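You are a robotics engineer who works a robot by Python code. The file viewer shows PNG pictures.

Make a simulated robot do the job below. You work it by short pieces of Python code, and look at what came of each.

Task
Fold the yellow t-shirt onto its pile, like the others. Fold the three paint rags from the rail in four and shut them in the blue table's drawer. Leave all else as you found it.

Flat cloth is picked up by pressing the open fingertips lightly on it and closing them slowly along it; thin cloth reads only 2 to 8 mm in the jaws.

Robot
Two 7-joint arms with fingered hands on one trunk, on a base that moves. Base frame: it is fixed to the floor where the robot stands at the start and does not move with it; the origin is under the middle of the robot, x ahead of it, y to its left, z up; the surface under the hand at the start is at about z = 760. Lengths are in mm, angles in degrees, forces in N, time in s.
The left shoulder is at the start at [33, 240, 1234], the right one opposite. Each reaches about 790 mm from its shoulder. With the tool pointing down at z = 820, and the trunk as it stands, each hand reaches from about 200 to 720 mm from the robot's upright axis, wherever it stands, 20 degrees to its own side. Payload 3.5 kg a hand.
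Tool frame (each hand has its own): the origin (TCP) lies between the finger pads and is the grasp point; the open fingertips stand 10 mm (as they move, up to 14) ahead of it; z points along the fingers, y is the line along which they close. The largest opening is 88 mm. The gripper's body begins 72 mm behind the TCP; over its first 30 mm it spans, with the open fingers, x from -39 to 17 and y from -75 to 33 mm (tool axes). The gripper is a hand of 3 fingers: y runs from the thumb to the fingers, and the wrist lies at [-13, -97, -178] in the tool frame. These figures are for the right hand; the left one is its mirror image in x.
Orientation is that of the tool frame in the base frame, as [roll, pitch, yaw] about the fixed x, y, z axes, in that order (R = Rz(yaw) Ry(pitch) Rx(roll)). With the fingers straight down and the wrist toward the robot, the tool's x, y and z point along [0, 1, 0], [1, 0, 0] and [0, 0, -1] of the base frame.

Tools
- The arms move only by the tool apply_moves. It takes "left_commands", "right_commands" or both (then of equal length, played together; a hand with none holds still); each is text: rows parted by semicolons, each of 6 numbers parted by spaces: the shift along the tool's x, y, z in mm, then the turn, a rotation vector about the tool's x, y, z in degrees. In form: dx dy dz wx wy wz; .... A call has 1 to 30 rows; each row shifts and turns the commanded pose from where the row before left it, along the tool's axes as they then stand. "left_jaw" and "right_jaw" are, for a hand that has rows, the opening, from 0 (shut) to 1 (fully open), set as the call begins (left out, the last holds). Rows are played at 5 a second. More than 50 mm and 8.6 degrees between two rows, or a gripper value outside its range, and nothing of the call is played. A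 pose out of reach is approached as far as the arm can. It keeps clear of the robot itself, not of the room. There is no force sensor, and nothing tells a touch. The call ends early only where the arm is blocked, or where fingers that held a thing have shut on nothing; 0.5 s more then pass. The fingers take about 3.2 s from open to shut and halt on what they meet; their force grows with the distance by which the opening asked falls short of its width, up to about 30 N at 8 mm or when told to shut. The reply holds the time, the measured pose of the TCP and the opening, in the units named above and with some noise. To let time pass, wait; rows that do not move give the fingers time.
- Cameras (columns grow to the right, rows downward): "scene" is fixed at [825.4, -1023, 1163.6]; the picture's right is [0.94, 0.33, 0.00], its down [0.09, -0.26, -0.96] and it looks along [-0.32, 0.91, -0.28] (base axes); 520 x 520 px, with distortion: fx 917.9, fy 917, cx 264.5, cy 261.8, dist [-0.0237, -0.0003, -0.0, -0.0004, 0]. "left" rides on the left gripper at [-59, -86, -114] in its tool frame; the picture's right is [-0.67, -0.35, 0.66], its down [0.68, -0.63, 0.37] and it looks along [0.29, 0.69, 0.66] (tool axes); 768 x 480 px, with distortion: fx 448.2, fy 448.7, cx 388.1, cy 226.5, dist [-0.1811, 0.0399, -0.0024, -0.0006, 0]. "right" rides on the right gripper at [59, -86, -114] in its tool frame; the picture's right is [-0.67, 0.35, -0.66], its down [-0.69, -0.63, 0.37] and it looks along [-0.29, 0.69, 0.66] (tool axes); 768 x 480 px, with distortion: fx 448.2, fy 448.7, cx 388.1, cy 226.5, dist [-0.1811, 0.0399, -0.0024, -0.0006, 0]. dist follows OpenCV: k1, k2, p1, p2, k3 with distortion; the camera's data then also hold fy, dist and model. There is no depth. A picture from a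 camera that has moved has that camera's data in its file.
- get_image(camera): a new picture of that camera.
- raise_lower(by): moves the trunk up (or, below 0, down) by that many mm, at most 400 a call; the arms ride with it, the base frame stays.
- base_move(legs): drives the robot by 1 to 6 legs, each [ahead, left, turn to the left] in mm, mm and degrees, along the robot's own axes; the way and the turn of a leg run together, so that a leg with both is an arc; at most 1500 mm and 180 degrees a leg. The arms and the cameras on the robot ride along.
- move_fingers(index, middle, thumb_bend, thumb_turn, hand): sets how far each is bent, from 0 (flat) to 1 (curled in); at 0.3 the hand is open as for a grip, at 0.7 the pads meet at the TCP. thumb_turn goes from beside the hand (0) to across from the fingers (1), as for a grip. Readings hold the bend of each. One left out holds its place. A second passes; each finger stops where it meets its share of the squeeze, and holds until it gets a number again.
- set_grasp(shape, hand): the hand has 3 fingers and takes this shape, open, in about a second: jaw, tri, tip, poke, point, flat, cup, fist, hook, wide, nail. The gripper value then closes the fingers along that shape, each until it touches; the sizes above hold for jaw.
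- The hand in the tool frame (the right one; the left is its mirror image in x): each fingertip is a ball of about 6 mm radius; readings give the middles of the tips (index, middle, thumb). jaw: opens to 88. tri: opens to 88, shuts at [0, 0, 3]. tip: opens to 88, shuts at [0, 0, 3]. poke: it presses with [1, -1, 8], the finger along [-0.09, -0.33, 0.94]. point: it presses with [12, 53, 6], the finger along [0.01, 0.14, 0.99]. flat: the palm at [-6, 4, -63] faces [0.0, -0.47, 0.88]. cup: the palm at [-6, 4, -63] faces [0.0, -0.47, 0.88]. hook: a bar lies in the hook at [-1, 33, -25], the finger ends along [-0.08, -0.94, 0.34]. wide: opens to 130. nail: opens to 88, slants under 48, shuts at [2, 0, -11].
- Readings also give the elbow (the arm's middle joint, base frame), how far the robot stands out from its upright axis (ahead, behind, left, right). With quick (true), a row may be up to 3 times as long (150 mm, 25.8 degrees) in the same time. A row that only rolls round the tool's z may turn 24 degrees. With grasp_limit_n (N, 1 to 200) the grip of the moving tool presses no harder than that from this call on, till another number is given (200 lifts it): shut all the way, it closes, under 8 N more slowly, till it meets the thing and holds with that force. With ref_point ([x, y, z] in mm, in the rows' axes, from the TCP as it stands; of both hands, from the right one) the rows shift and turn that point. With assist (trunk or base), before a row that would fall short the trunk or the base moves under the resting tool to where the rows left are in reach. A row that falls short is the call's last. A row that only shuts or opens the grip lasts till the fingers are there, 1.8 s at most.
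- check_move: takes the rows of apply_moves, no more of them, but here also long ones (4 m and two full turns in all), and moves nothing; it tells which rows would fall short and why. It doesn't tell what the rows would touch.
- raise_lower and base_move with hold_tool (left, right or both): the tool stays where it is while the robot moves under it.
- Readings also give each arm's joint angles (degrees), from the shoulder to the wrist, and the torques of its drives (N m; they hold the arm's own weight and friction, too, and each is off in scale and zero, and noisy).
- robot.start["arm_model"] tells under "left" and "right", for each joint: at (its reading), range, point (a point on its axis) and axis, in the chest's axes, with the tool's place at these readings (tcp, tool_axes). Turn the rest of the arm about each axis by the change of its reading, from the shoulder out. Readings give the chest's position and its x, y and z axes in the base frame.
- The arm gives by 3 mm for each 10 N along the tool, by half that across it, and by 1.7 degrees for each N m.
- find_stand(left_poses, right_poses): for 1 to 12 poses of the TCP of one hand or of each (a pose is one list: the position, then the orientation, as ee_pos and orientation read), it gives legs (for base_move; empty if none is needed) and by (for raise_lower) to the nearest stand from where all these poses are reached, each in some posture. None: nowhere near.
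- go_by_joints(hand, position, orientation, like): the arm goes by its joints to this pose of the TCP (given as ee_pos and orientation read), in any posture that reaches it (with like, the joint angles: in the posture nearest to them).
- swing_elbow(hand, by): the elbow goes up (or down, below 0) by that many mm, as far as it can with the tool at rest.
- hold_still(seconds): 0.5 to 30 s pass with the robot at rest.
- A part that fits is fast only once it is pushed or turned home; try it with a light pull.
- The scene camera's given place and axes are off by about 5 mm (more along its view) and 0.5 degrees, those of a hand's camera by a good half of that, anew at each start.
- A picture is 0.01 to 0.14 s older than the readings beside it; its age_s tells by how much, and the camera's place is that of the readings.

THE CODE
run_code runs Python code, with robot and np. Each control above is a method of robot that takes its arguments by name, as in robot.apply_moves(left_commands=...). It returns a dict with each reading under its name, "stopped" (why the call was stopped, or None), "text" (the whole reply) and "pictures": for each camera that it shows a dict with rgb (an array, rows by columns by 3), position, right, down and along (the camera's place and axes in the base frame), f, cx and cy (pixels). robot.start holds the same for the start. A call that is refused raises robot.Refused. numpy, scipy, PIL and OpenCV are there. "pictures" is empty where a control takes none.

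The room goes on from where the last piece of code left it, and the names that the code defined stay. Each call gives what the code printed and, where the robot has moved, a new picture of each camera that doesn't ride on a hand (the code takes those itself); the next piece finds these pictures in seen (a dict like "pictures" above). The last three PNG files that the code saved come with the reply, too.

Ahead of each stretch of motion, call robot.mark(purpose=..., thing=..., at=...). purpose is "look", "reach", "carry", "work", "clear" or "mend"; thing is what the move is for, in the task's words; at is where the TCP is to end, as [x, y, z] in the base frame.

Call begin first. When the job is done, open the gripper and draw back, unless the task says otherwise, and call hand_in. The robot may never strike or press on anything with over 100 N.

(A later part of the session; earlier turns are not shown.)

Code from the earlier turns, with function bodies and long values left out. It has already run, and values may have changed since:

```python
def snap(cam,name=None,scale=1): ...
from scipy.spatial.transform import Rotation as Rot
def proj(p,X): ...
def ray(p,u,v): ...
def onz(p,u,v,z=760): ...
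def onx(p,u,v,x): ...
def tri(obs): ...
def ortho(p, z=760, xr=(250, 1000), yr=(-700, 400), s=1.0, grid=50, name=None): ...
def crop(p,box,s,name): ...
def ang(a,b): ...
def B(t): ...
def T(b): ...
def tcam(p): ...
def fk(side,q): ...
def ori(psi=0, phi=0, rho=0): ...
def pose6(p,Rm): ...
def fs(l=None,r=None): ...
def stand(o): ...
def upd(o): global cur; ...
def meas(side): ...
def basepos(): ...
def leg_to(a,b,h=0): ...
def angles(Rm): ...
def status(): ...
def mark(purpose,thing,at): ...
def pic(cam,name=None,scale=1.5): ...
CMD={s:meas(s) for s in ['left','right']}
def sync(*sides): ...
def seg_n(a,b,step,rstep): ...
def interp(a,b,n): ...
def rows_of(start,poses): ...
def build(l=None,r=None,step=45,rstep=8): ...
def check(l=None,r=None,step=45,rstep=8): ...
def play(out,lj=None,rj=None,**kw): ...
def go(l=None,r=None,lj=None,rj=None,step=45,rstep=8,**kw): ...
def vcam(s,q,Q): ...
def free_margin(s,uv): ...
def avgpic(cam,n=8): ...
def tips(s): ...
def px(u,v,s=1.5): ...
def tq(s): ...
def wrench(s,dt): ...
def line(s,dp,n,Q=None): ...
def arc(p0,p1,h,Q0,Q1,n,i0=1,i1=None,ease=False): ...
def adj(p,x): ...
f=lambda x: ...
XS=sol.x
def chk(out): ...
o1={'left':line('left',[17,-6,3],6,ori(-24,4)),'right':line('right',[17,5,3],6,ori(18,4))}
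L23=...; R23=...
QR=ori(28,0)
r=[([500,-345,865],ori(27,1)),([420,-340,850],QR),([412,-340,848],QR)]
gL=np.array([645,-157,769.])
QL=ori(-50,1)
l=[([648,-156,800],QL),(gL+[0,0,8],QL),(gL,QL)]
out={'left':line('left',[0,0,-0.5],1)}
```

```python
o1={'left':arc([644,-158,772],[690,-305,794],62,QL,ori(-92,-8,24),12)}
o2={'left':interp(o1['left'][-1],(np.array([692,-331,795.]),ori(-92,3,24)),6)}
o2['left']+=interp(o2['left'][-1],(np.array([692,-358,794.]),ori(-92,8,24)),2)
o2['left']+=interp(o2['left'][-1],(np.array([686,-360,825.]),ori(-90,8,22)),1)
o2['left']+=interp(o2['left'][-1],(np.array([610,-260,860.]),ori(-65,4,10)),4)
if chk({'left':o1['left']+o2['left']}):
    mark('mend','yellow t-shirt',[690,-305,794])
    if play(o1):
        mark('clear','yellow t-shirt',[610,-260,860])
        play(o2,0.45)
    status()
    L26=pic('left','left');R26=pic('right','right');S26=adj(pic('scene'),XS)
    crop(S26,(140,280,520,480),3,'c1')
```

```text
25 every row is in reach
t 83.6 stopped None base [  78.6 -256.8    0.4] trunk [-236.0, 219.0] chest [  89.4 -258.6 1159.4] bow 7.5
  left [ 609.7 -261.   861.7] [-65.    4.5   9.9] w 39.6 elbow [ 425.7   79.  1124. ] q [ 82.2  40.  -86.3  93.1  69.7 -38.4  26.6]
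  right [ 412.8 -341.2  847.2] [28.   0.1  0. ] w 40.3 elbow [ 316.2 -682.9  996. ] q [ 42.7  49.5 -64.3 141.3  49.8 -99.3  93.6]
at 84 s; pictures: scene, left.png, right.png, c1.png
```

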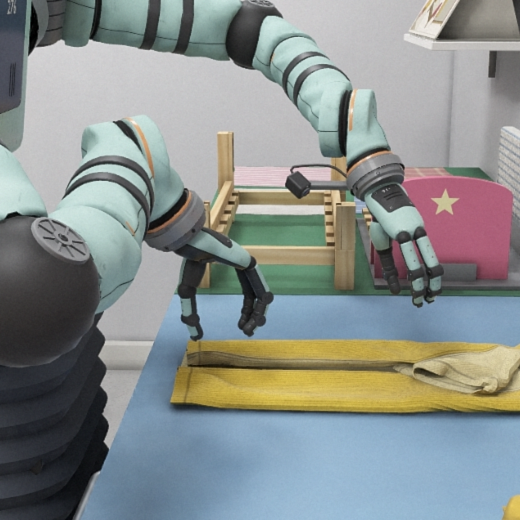

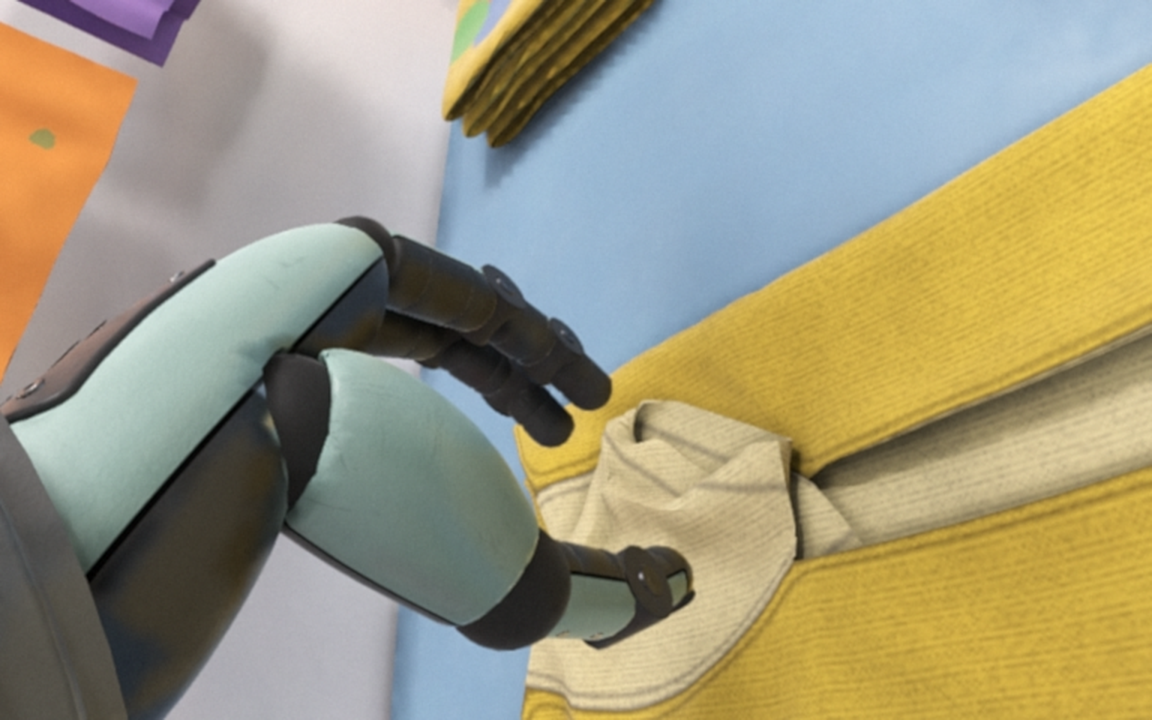

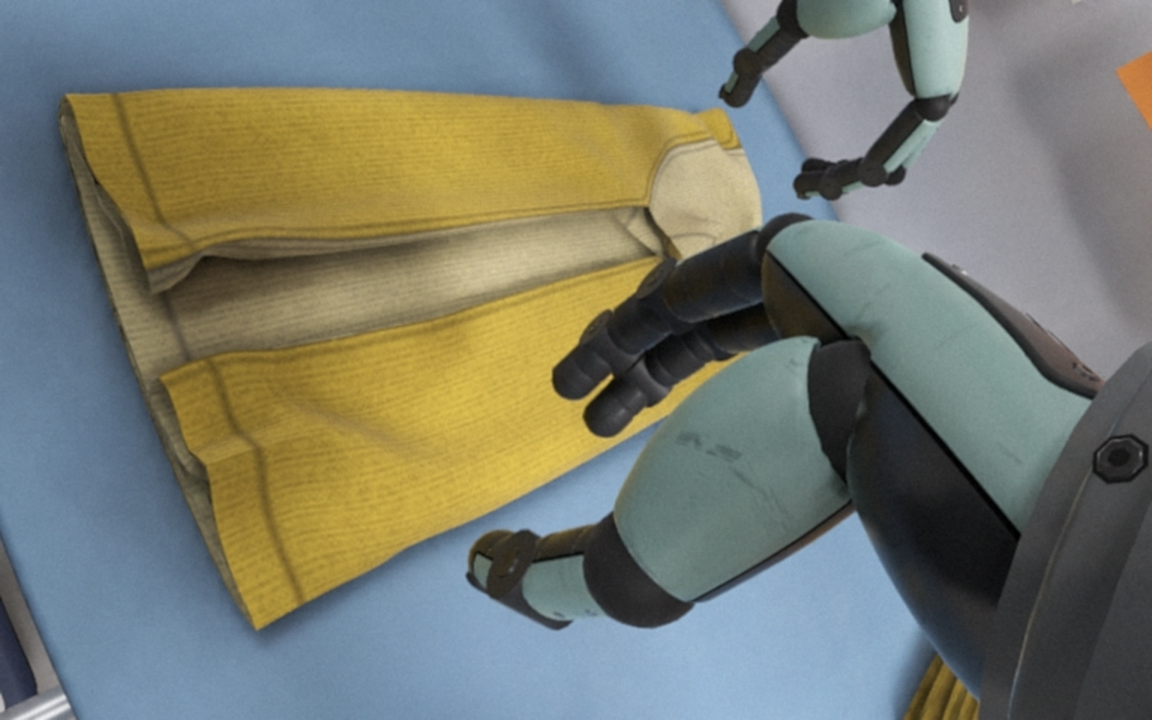

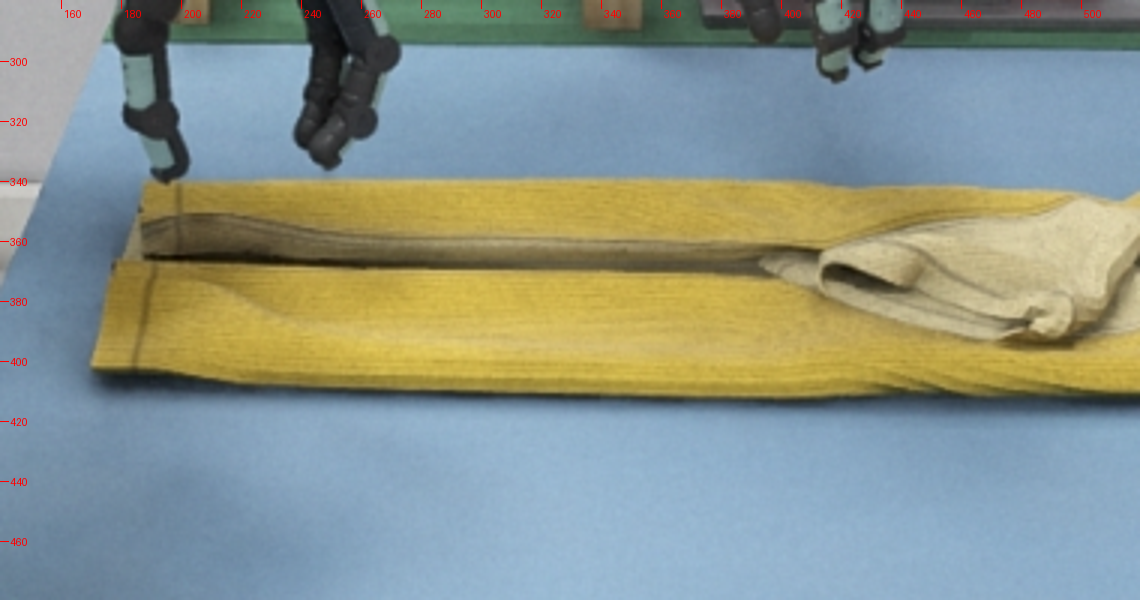

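```python
print(tri([(L26,*px(683,497)),(S26,441,377)]),tri([(L26,*px(790,438)),(S26,414,369)]))
Qs=ori(-78,15,8)
hL=np.array([392,-205,830.])
l=[([665,-272,822],ori(-73,11,9)),([672,-282,792],Qs),([645,-343,790],Qs),([630,-345,825],Qs),([520,-245,850],ori(-52,8,4)),([405,-205,835],ori(-28,2))]
out=build(l,None,step=[35,15,11,35,45,45])
if chk(out):
    n=len(out['left'])
    mark('mend','yellow t-shirt',[645,-343,790])
    k=n-9
    play({'left':out['left'][:k+4]})
    L27=pic('left','c2')
    mark('reach','yellow t-shirt',[385,-205,772])
    play({'left':out['left'][k+4:]});status()
    L28=pic('left','left');R28=pic('right','right');S28=adj(pic('scene'),XS)
```

```text
(array([ 653.4, -280.1,  775.8]), [9.15382956892309, 9.153829568923172]) (array([ 614.7, -285.9,  780. ]), [1.6981319598503715, 1.6981319598503584])
22 every row is in reach
t 89.5 stopped None base [  78.6 -256.8    0.4] trunk [-236.0, 219.0] chest [  88.5 -257.9 1158.9] bow 7.5
  left [ 404.7 -206.2  836. ] [-28.    2.4  -0.4] w 39.6 elbow [336.3 141.4 996. ] q [ 49.2  43.9 -74.3 138.2  44.3 -99.6 101.1]
  right [ 412.4 -340.6  847.5] [28.   0.2  0. ] w 40.3 elbow [ 316.2 -682.9  996. ] q [ 42.8  49.5 -64.2 141.3  50.  -99.3  93.6]
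at 89 s; pictures: scene, c2.png, left.png, right.png
```

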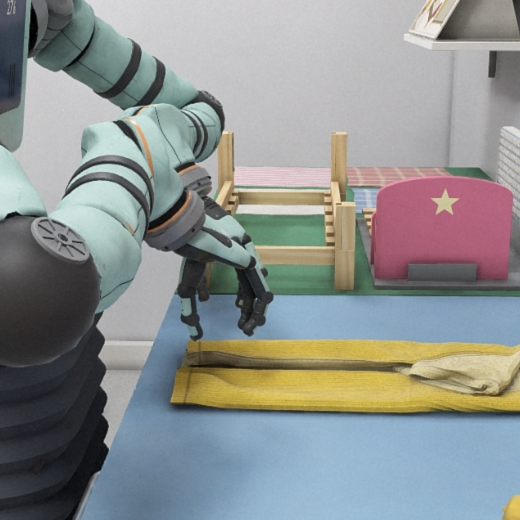

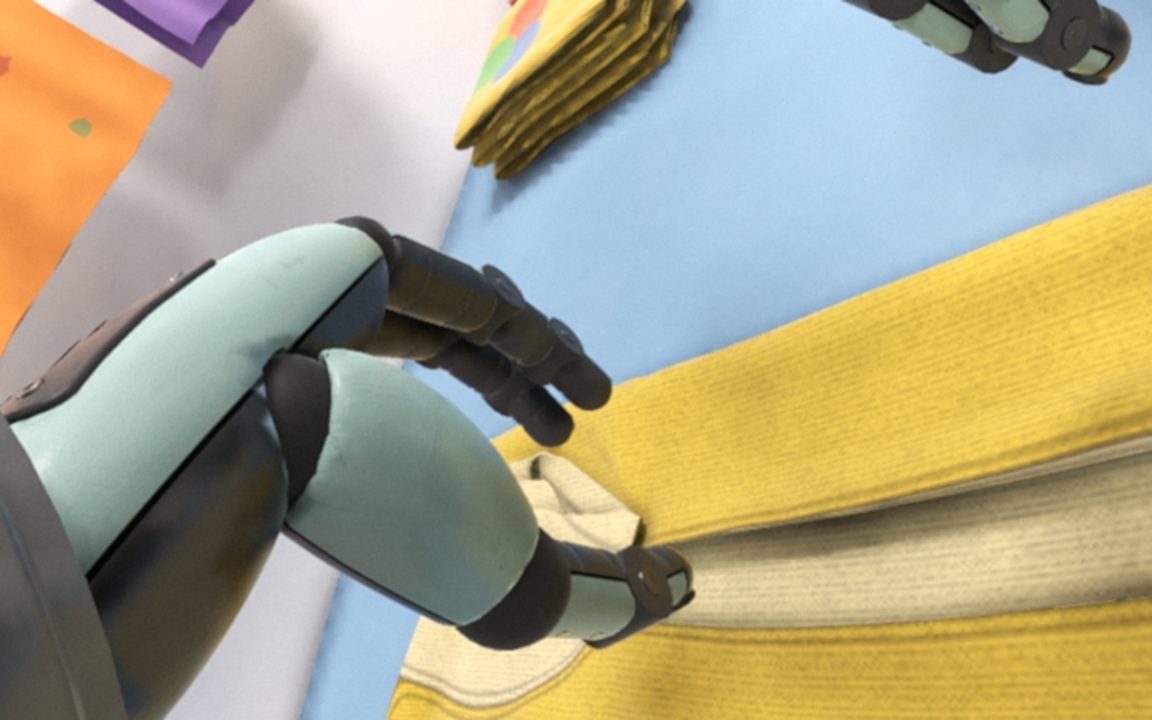

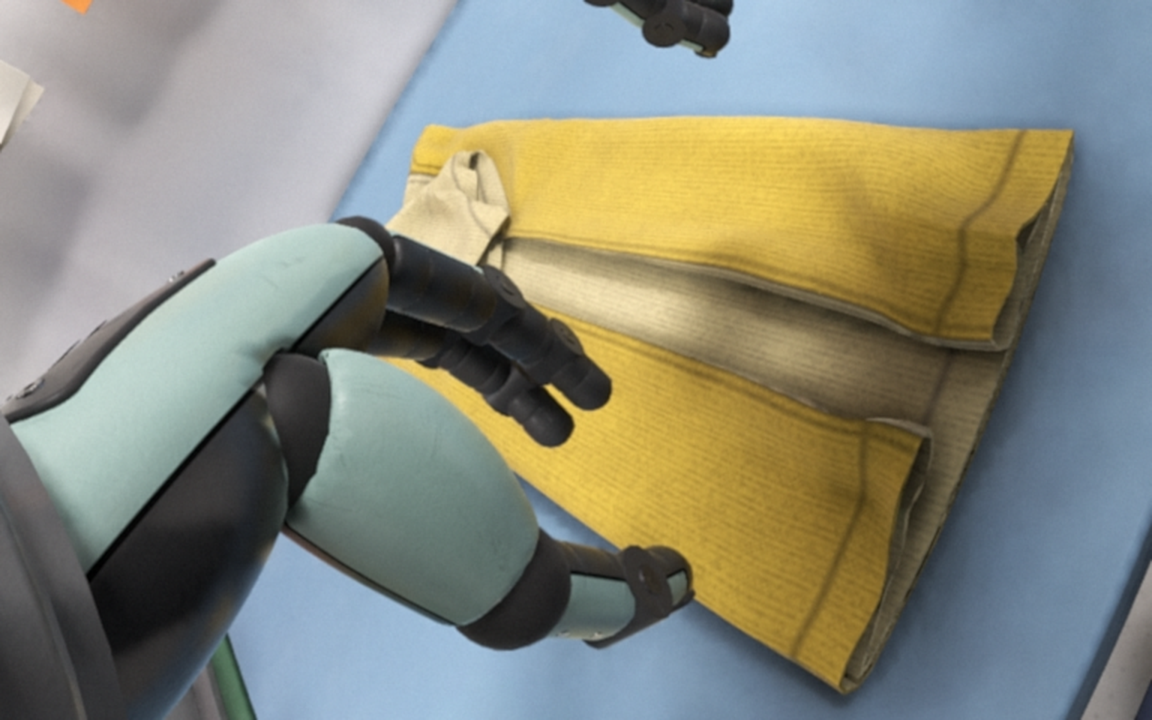

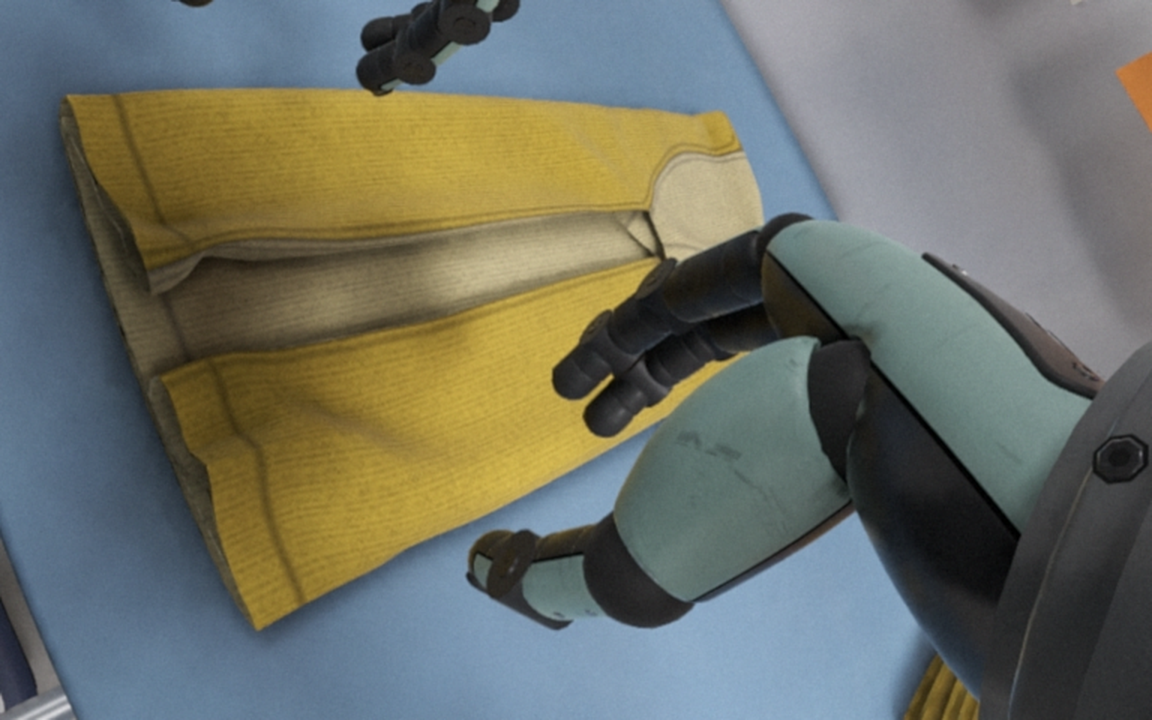

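```python
cl=tri([(L28,*px(848,694)),(R28,*px(64,100))]);cr=tri([(L28,*px(1075,131)),(R28,*px(258,629))]);print(cl,cr)
print(onz(L28,*px(900,610),762),onz(L28,*px(1040,250),762),onz(R28,*px(215,555),762),onz(R28,*px(85,215),762))
mark('reach','yellow t-shirt',[382,-207,770])
o=upd(robot.swing_elbow(hand='left',by=90));sync('left')
QL=ori(-25,2);QR=ori(25,2)
gL=np.array([381,-208,769.5]);gR=np.array([381,-323,769.5])
out=build([(gL+[0,0,25],QL),(gL,QL)],[(gR+[0,0,25],QR),(gR,QR)],step=[25,8])
if chk(out):
    t0={s:tq(s) for s in CMD}
    play(out);status()
    for s in CMD: print(s,meas(s)[0]-CMD[s][0],tips(s),wrench(s,tq(s)-t0[s]))
    L29=pic('left','left');R29=pic('right','right')
```

```text
(array([ 362.2, -176. ,  758.6]), [2.4761683342873666, 2.4761683342872285]) (array([ 360.7, -350. ,  762.9]), [2.766167190242304, 2.766167190242362])
[ 356.1 -203.   762. ] [ 357.4 -309.4  762. ] [ 361.5 -326.4  762. ] [ 360.3 -219.4  762. ]
7 every row is in reach
t 92.5 stopped None base [  78.6 -256.8    0.4] trunk [-236.0, 219.0] chest [  87.  -257.8 1159.4] bow 7.4
  left [ 380.7 -207.4  772.3] [-25.2   1.7   0.3] w 39.6 elbow [ 377.   110.9 1026. ] q [  62.2   40.  -100.3  131.5   33.   -95.   123.2]
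  right [ 381.6 -324.1  771.7] [25.2  2.3 -0. ] w 40.3 elbow [ 277.3 -666.6  949. ] q [ 33.3  43.4 -74.2 133.6  27.  -93.3  95.5]
left [-0.3  0.6  2.8] [[ 401.1 -222.1  769.7]
 [ 406.9 -209.3  769.9]
 [ 356.9 -196.2  768.9]] [2.8 0.4 5.9]
right [ 0.6 -1.1  2.2] [[ 403.5 -308.6  769.4]
 [ 408.9 -321.8  770.1]
 [ 356.9 -336.2  768.9]] [ 4.3 -0.   6.6]
at 93 s; pictures: scene, left.png, right.png
```

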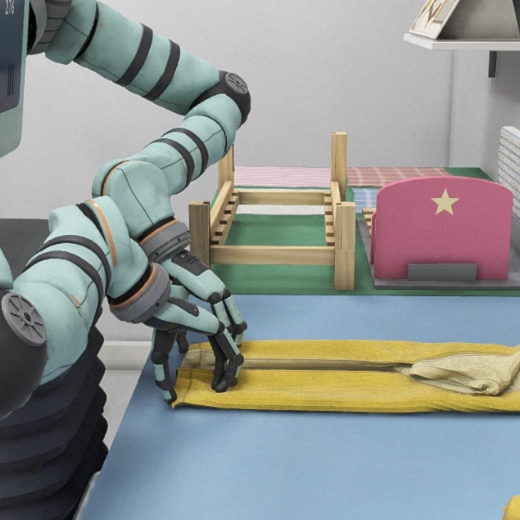

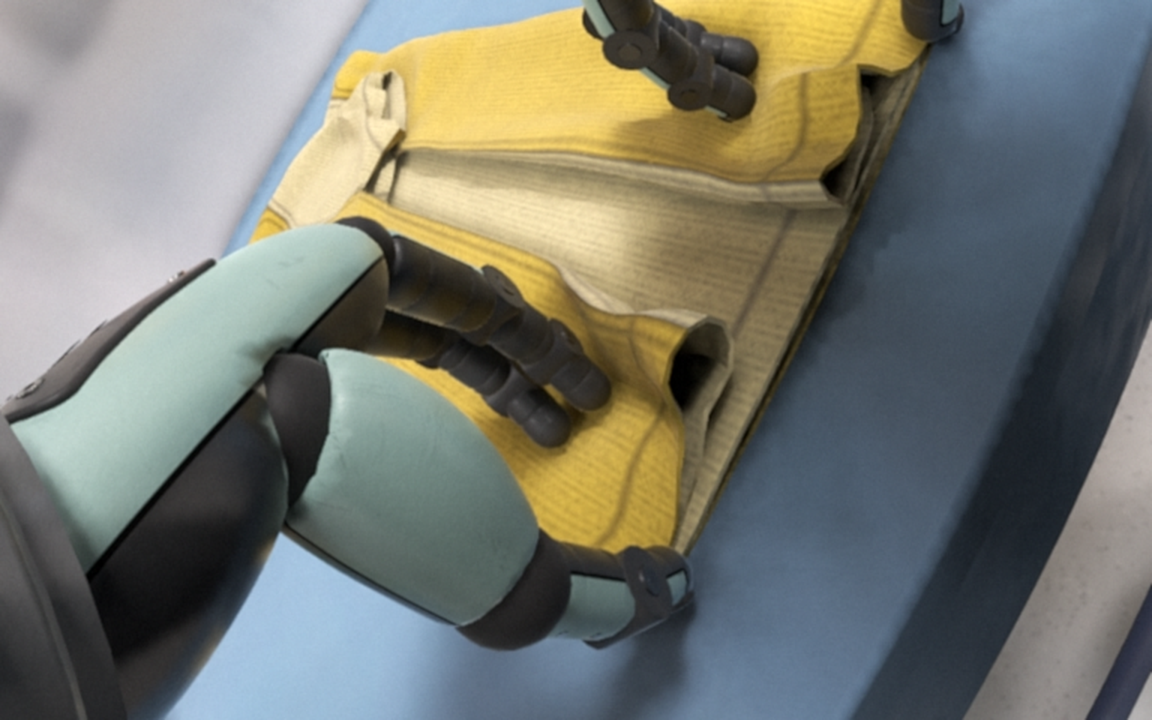

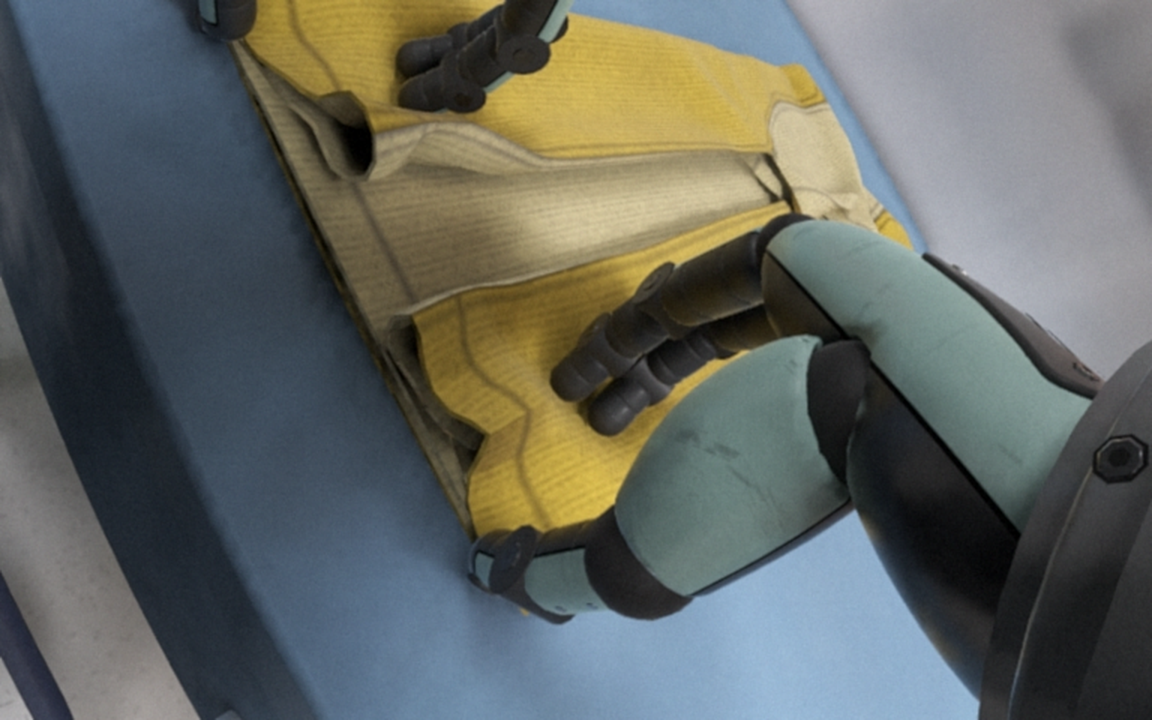

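```python
QL=ori(-25,5);QR=ori(25,5)
go([(gL+[-1,0,-1],QL)],[(gR+[-1,0,-1],QR)])
mark('reach','yellow t-shirt',gL+[15,-6,0])
out={'left':line('left',[15,-5,0],6),'right':line('right',[15,5,0],6)}
for s in out: out[s]+= [out[s][-1]]*3
play(out,0,0);status()
for s in CMD: print(s,meas(s)[0]-CMD[s][0],tips(s),wrench(s,tq(s)-t0[s]))
L30=pic('left','left');R30=pic('right','right')
```

```text
t 95.8 stopped None base [  78.7 -256.8    0.4] trunk [-236.0, 219.0] chest [  87.1 -258.  1159.2] bow 7.4
  left [ 394.9 -213.   772.3] [-25.2   4.7   0.1] w 2.3 elbow [ 378.3  108.4 1027. ] q [  62.6   39.7 -100.6  129.7   29.3  -93.1  123.5]
  right [ 396.3 -318.8  772.2] [25.2  5.5 -0.2] w 1.7 elbow [ 283.  -665.2  951. ] q [ 34.5  43.2 -75.1 131.8  23.  -90.4  96. ]
left [-0.1  0.   3.8] [[ 394.4 -220.2  769.5]
 [ 403.5 -207.1  769.8]
 [ 386.  -208.9  769.2]] [ 3.8 -1.6  9.2]
right [ 1.3 -0.8  3.7] [[ 397.4 -311.2  768.5]
 [ 405.5 -325.   769.8]
 [ 385.1 -323.9  767.6]] [4.6 1.  9.4]
at 96 s; pictures: scene, left.png, right.png
```

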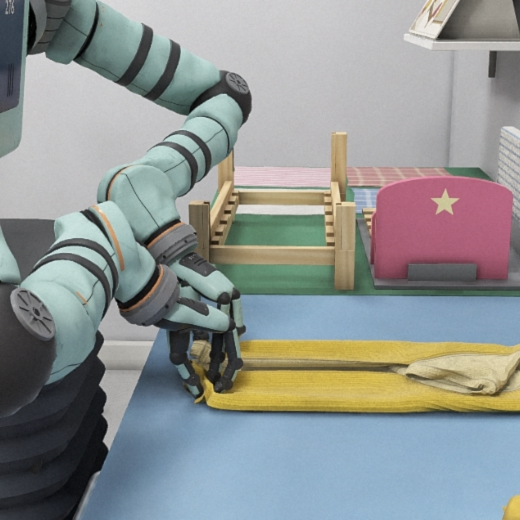

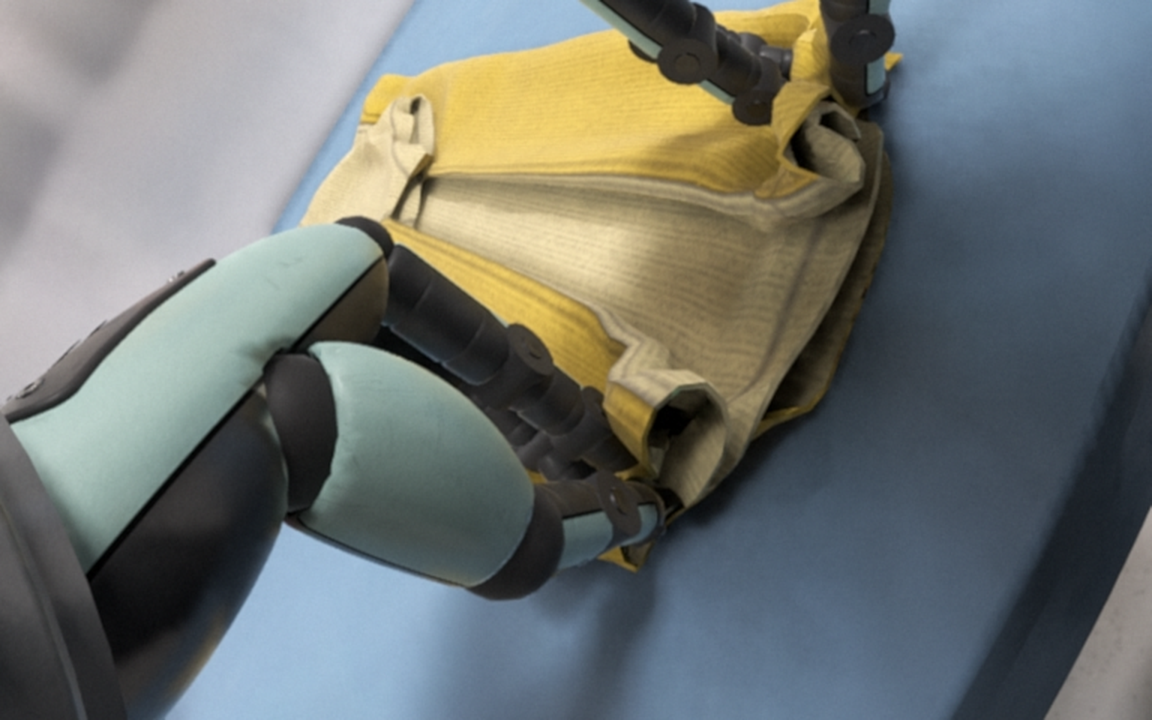

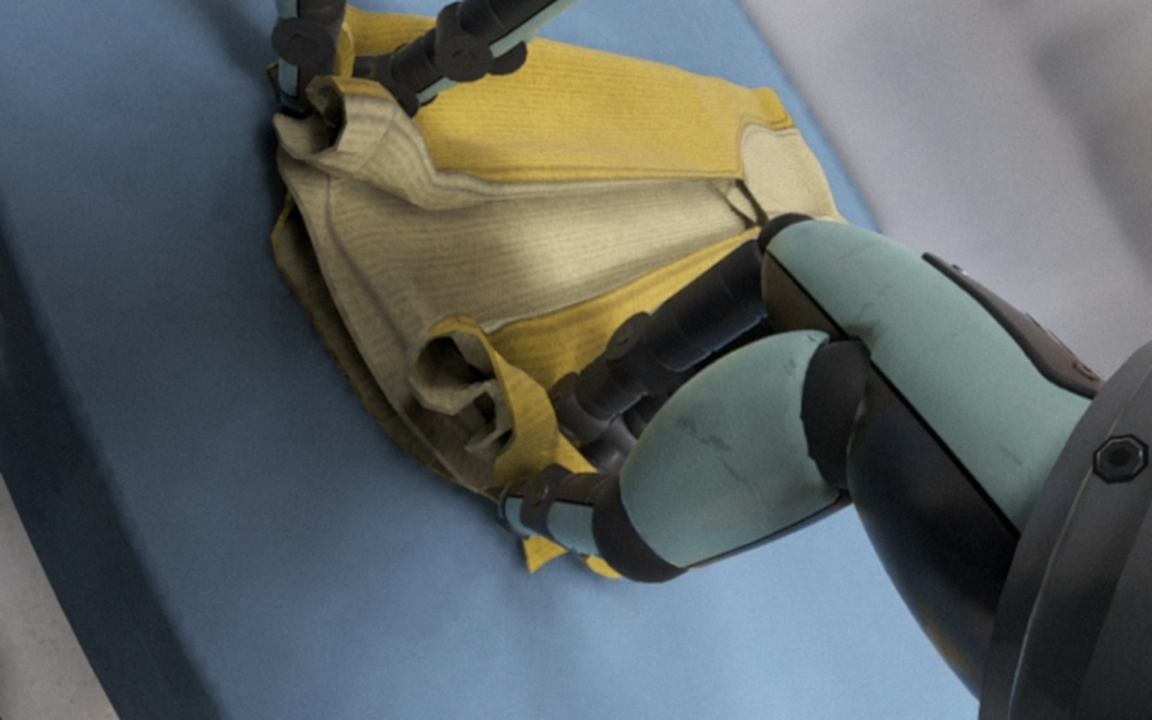

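```python
def foldpath(p0,p1,h,Q0,Q1,n,tri_=0.5):
    # between a half ellipse and a triangle, so the cloth hangs slack and is not dragged
    p0=np.array(p0,float);p1=np.array(p1,float);rv=Rot.from_matrix(Q0.T@Q1).as_rotvec();o=[]
    for k in range(1,n+1):
        t=np.pi*k/n;f=(1-np.cos(t))/2;zz=(1-tri_)*np.sin(t)+tri_*(1-np.cos(t)**2)
        o.append((p0+(p1-p0)*f+np.array([0,0,h*zz]),Q0@Rot.from_rotvec(rv*k/n).as_matrix()))
    return o
out={'left':foldpath([395,-213,772],[744,-213,806],138,QL,ori(-25,-6),20),'right':foldpath([395,-319,772],[744,-323,806],138,QR,ori(25,-6),20)}
if chk(out):
    mark('work','yellow t-shirt',[744,-323,806])
    play(out);status()
    L31=pic('left','left');R31=pic('right','right');S31=adj(pic('scene'),XS)
```

```text
20 every row is in reach
t 101.4 stopped None base [  78.6 -256.8    0.4] trunk [-236.0, 219.0] chest [  90.6 -257.9 1159.5] bow 7.5
  left [ 744.  -213.8  806. ] [-25.3  -6.2   0.1] w 0.0 elbow [ 432.5  -40.5 1080. ] q [ 80.5  15.7 -76.9  34.6  90.2 -50.5  25.7]
  right [ 744.5 -323.6  807.6] [25.  -5.7 -0.2] w 0.0 elbow [ 425.6 -503.3 1045. ] q [ 70.2  19.1 -51.6  43.8  70.1 -61.5  27.4]
at 102 s; pictures: scene, left.png, right.png
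```

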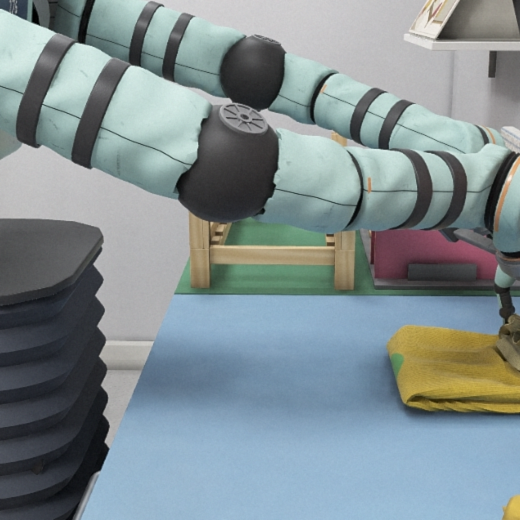

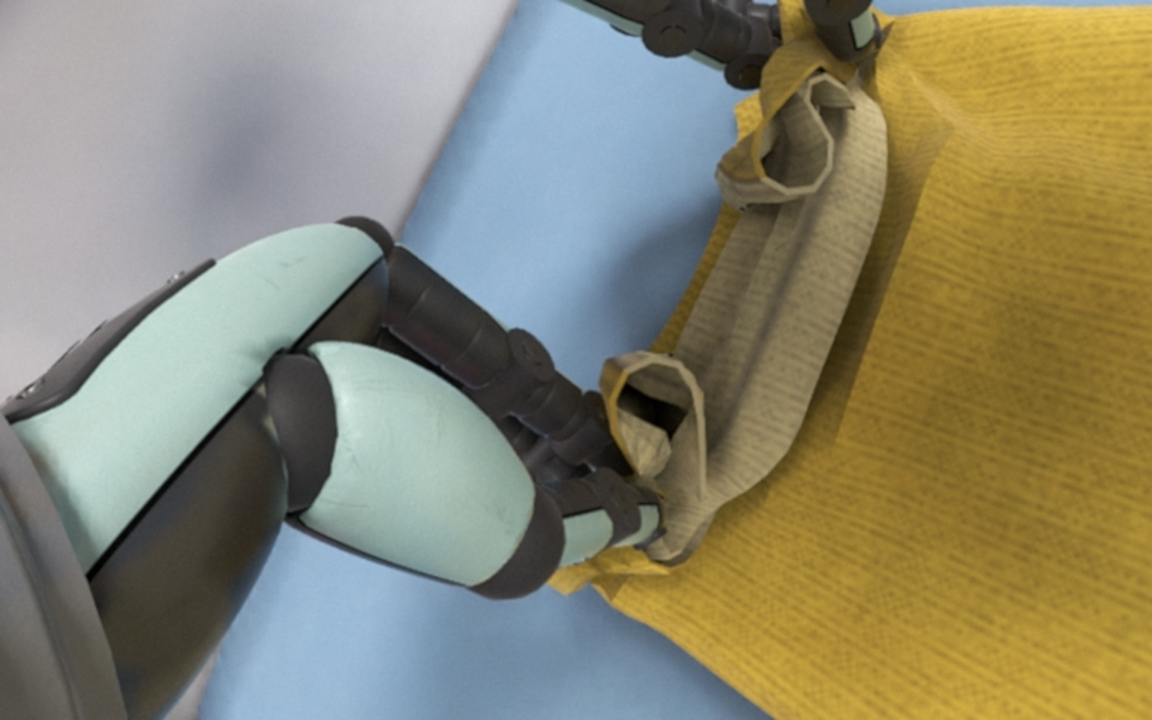

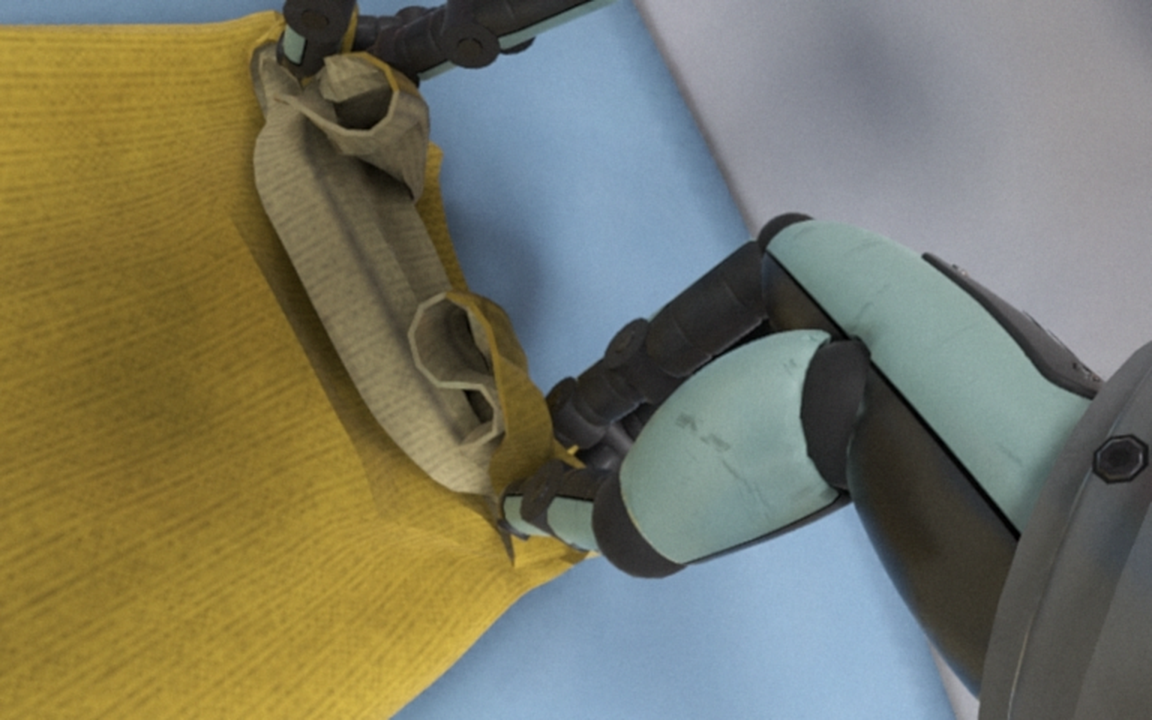

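```python
o1={'left':interp(CMD['left'],(np.array([768,-219,807.]),ori(-25,6)),6),'right':interp(CMD['right'],(np.array([768,-317,807.]),ori(25,6)),6)}
for s,b,sg in (('left',-221,-1),('right',-315,1)):
    o1[s]+=interp(o1[s][-1],(np.array([800,b,808.]),ori(25*sg,20)),3)
    o1[s]+=interp(o1[s][-1],(np.array([798,b,845.]),ori(25*sg,19)),2)
    o1[s]+=interp(o1[s][-1],(np.array([640,b-12*sg,865.]),ori(25*sg,8)),4)
if chk(o1):
    mark('clear','yellow t-shirt',[640,-327,865])
    play(o1,0.45,0.45);status()
    L32=pic('left','left');R32=pic('right','right');S32=adj(pic('scene'),XS)
    crop(S32,(370,300,520,440),6,'c1')
```

```text
15 every row is in reach
t 105.6 stopped None base [  78.6 -256.8    0.4] trunk [-236.0, 219.0] chest [  89.7 -257.9 1158.8] bow 7.5
  left [ 639.  -209.7  865.8] [-25.1   7.6  -0. ] w 39.9 elbow [ 405.6  105.1 1084. ] q [ 71.8  42.5 -74.   97.5  52.2 -61.3  76.4]
  right [ 638.9 -327.7  866.5] [24.9  8.1  0. ] w 39.9 elbow [ 364.7 -621.6  995. ] q [ 50.9  37.1 -46.2 100.3  51.5 -74.6  59.1]
at 106 s; pictures: scene, left.png, right.png, c1.png
```

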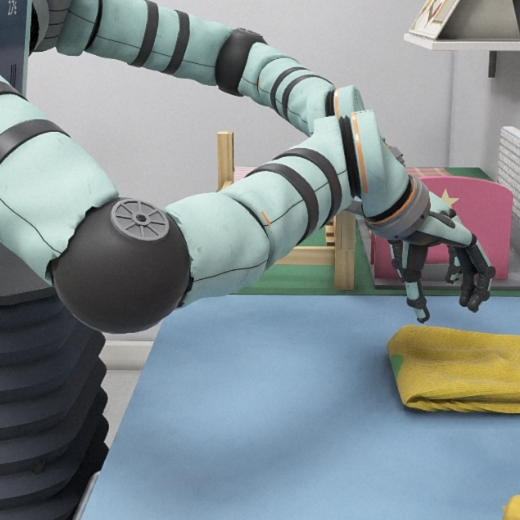

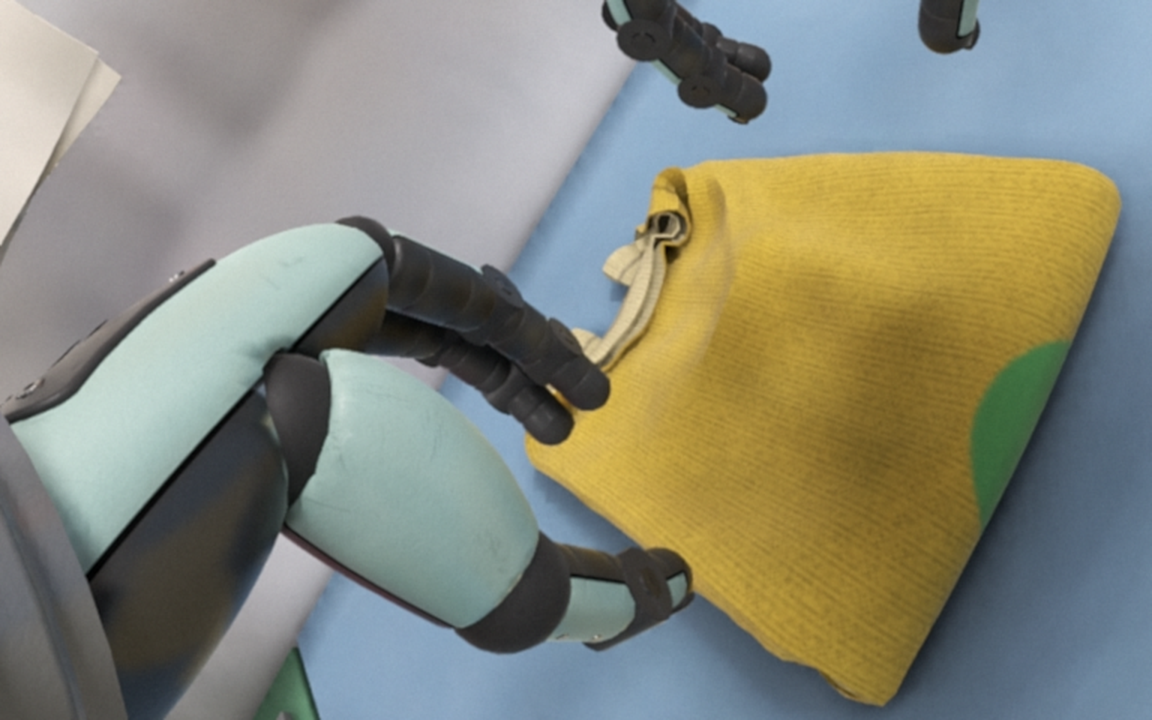

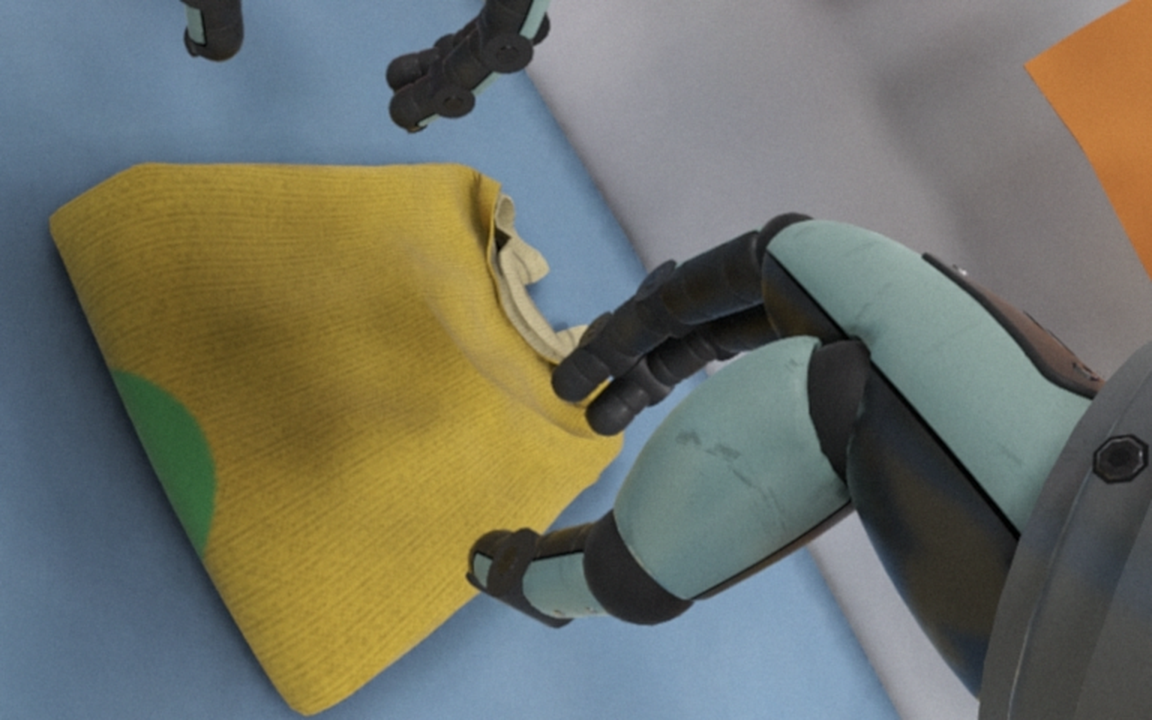

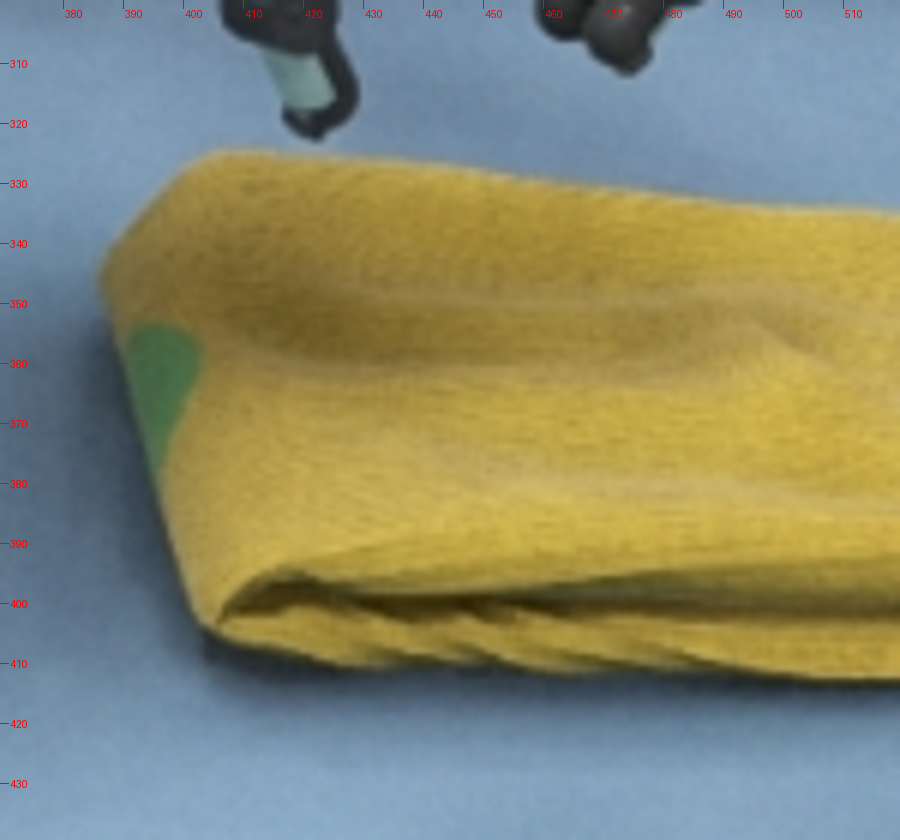

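```python
print('green R end',tri([(L32,*px(1071,341)),(R32,*px(203,555))]),'green L end',tri([(L32,*px(980,528)),(R32,*px(110,370))]))
print('corner R',tri([(L32,*px(1122,200)),(R32,*px(305,714)),(S32,403,403)]),'corner L',tri([(L32,*px(885,706)),(R32,*px(50,218)),(S32,387,345)]))
print('hem flap L',tri([(L32,*px(573,330)),(R32,*px(549,268))]),'hem flap R',tri([(L32,*px(603,268)),(R32,*px(588,326))]))
ortho(L32,z=780,xr=(540,840),yr=(-400,-140),s=3,grid=20,name='c1')
ortho(R32,z=780,xr=(540,840),yr=(-400,-140),s=3,grid=20,name='c2')
```

```text
green R end (array([ 596.8, -303.4,  768.6]), [2.743597082496312, 2.743597082496194]) green L end (array([ 597.8, -242.2,  766.7]), [1.6468181644046733, 1.646818164404695])
corner R (array([ 597.5, -354.2,  771.4]), [4.030225706215651, 4.268920606585323, 0.7632111438494481]) corner L (array([ 596.8, -187.2,  769.4]), [2.9672413648643343, 3.165434551025416, 1.0305460560836208])
hem flap L (array([ 827.5, -248.1,  768.8]), [0.639487214612485, 0.6394872146124204]) hem flap R (array([ 831. , -286.2,  769.6]), [0.5179536660506999, 0.5179536660508032])
at 106 s; pictures: c1.png, c2.png
```

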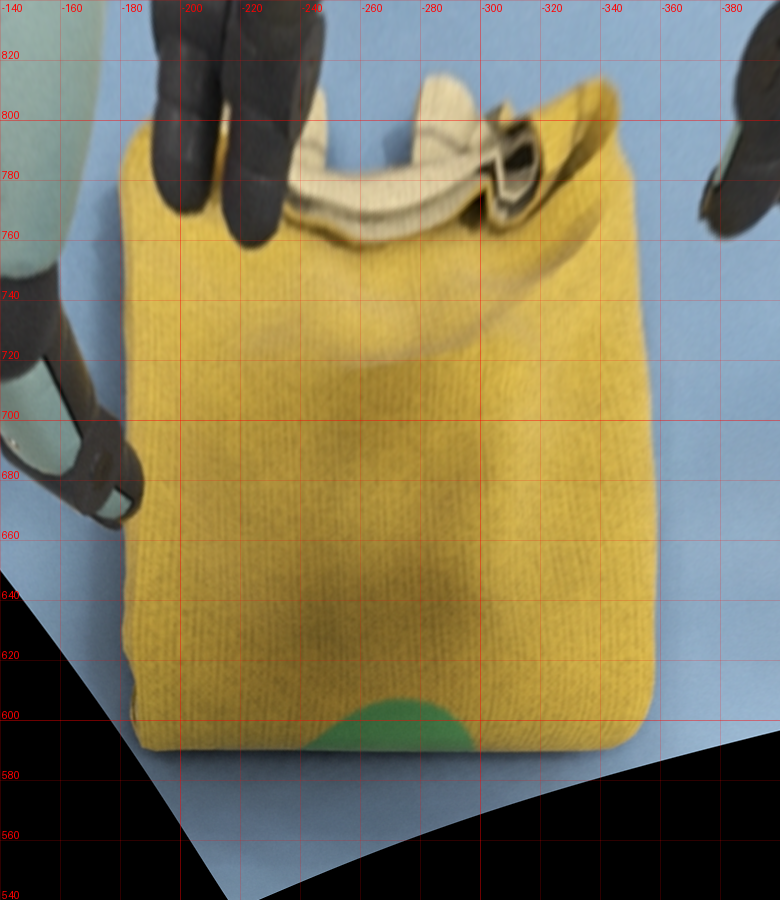

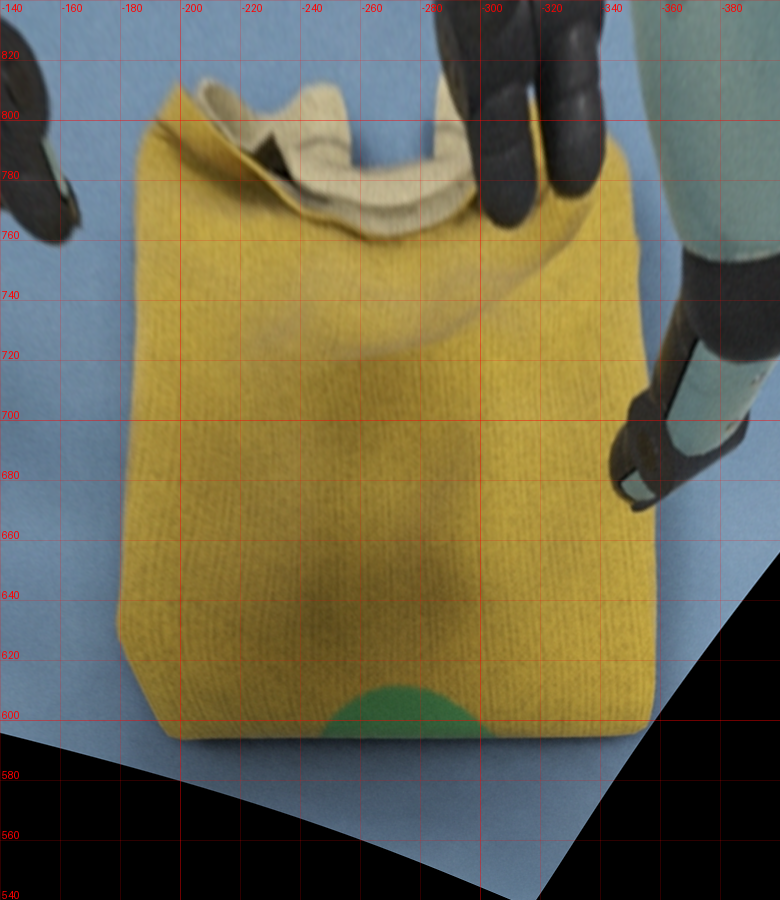

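```python
print('neckR',onz(L31,*px(735,105),763),'neckL',onz(R31,*px(441,152),763),'collar mid',onz(L31,*px(700,265),763),onz(R31,*px(448,240),763))
crop(L32,(330,90,510,330),5,'c1');crop(R32,(270,90,450,330),5,'c2')
print('hem mid',tri([(L32,*px(655,315)),(R32,*px(520,340))]))
```

```text
neckR [ 789.3 -328.2  763. ] neckL [ 791.8 -224.3  763. ] collar mid [ 775.3 -273.   763. ] [ 779.2 -253.9  763. ]
hem mid (array([ 799. , -275.7,  748.1]), [1.3114016927499994, 1.3114016927500871])
at 106 s; pictures: c1.png, c2.png
```

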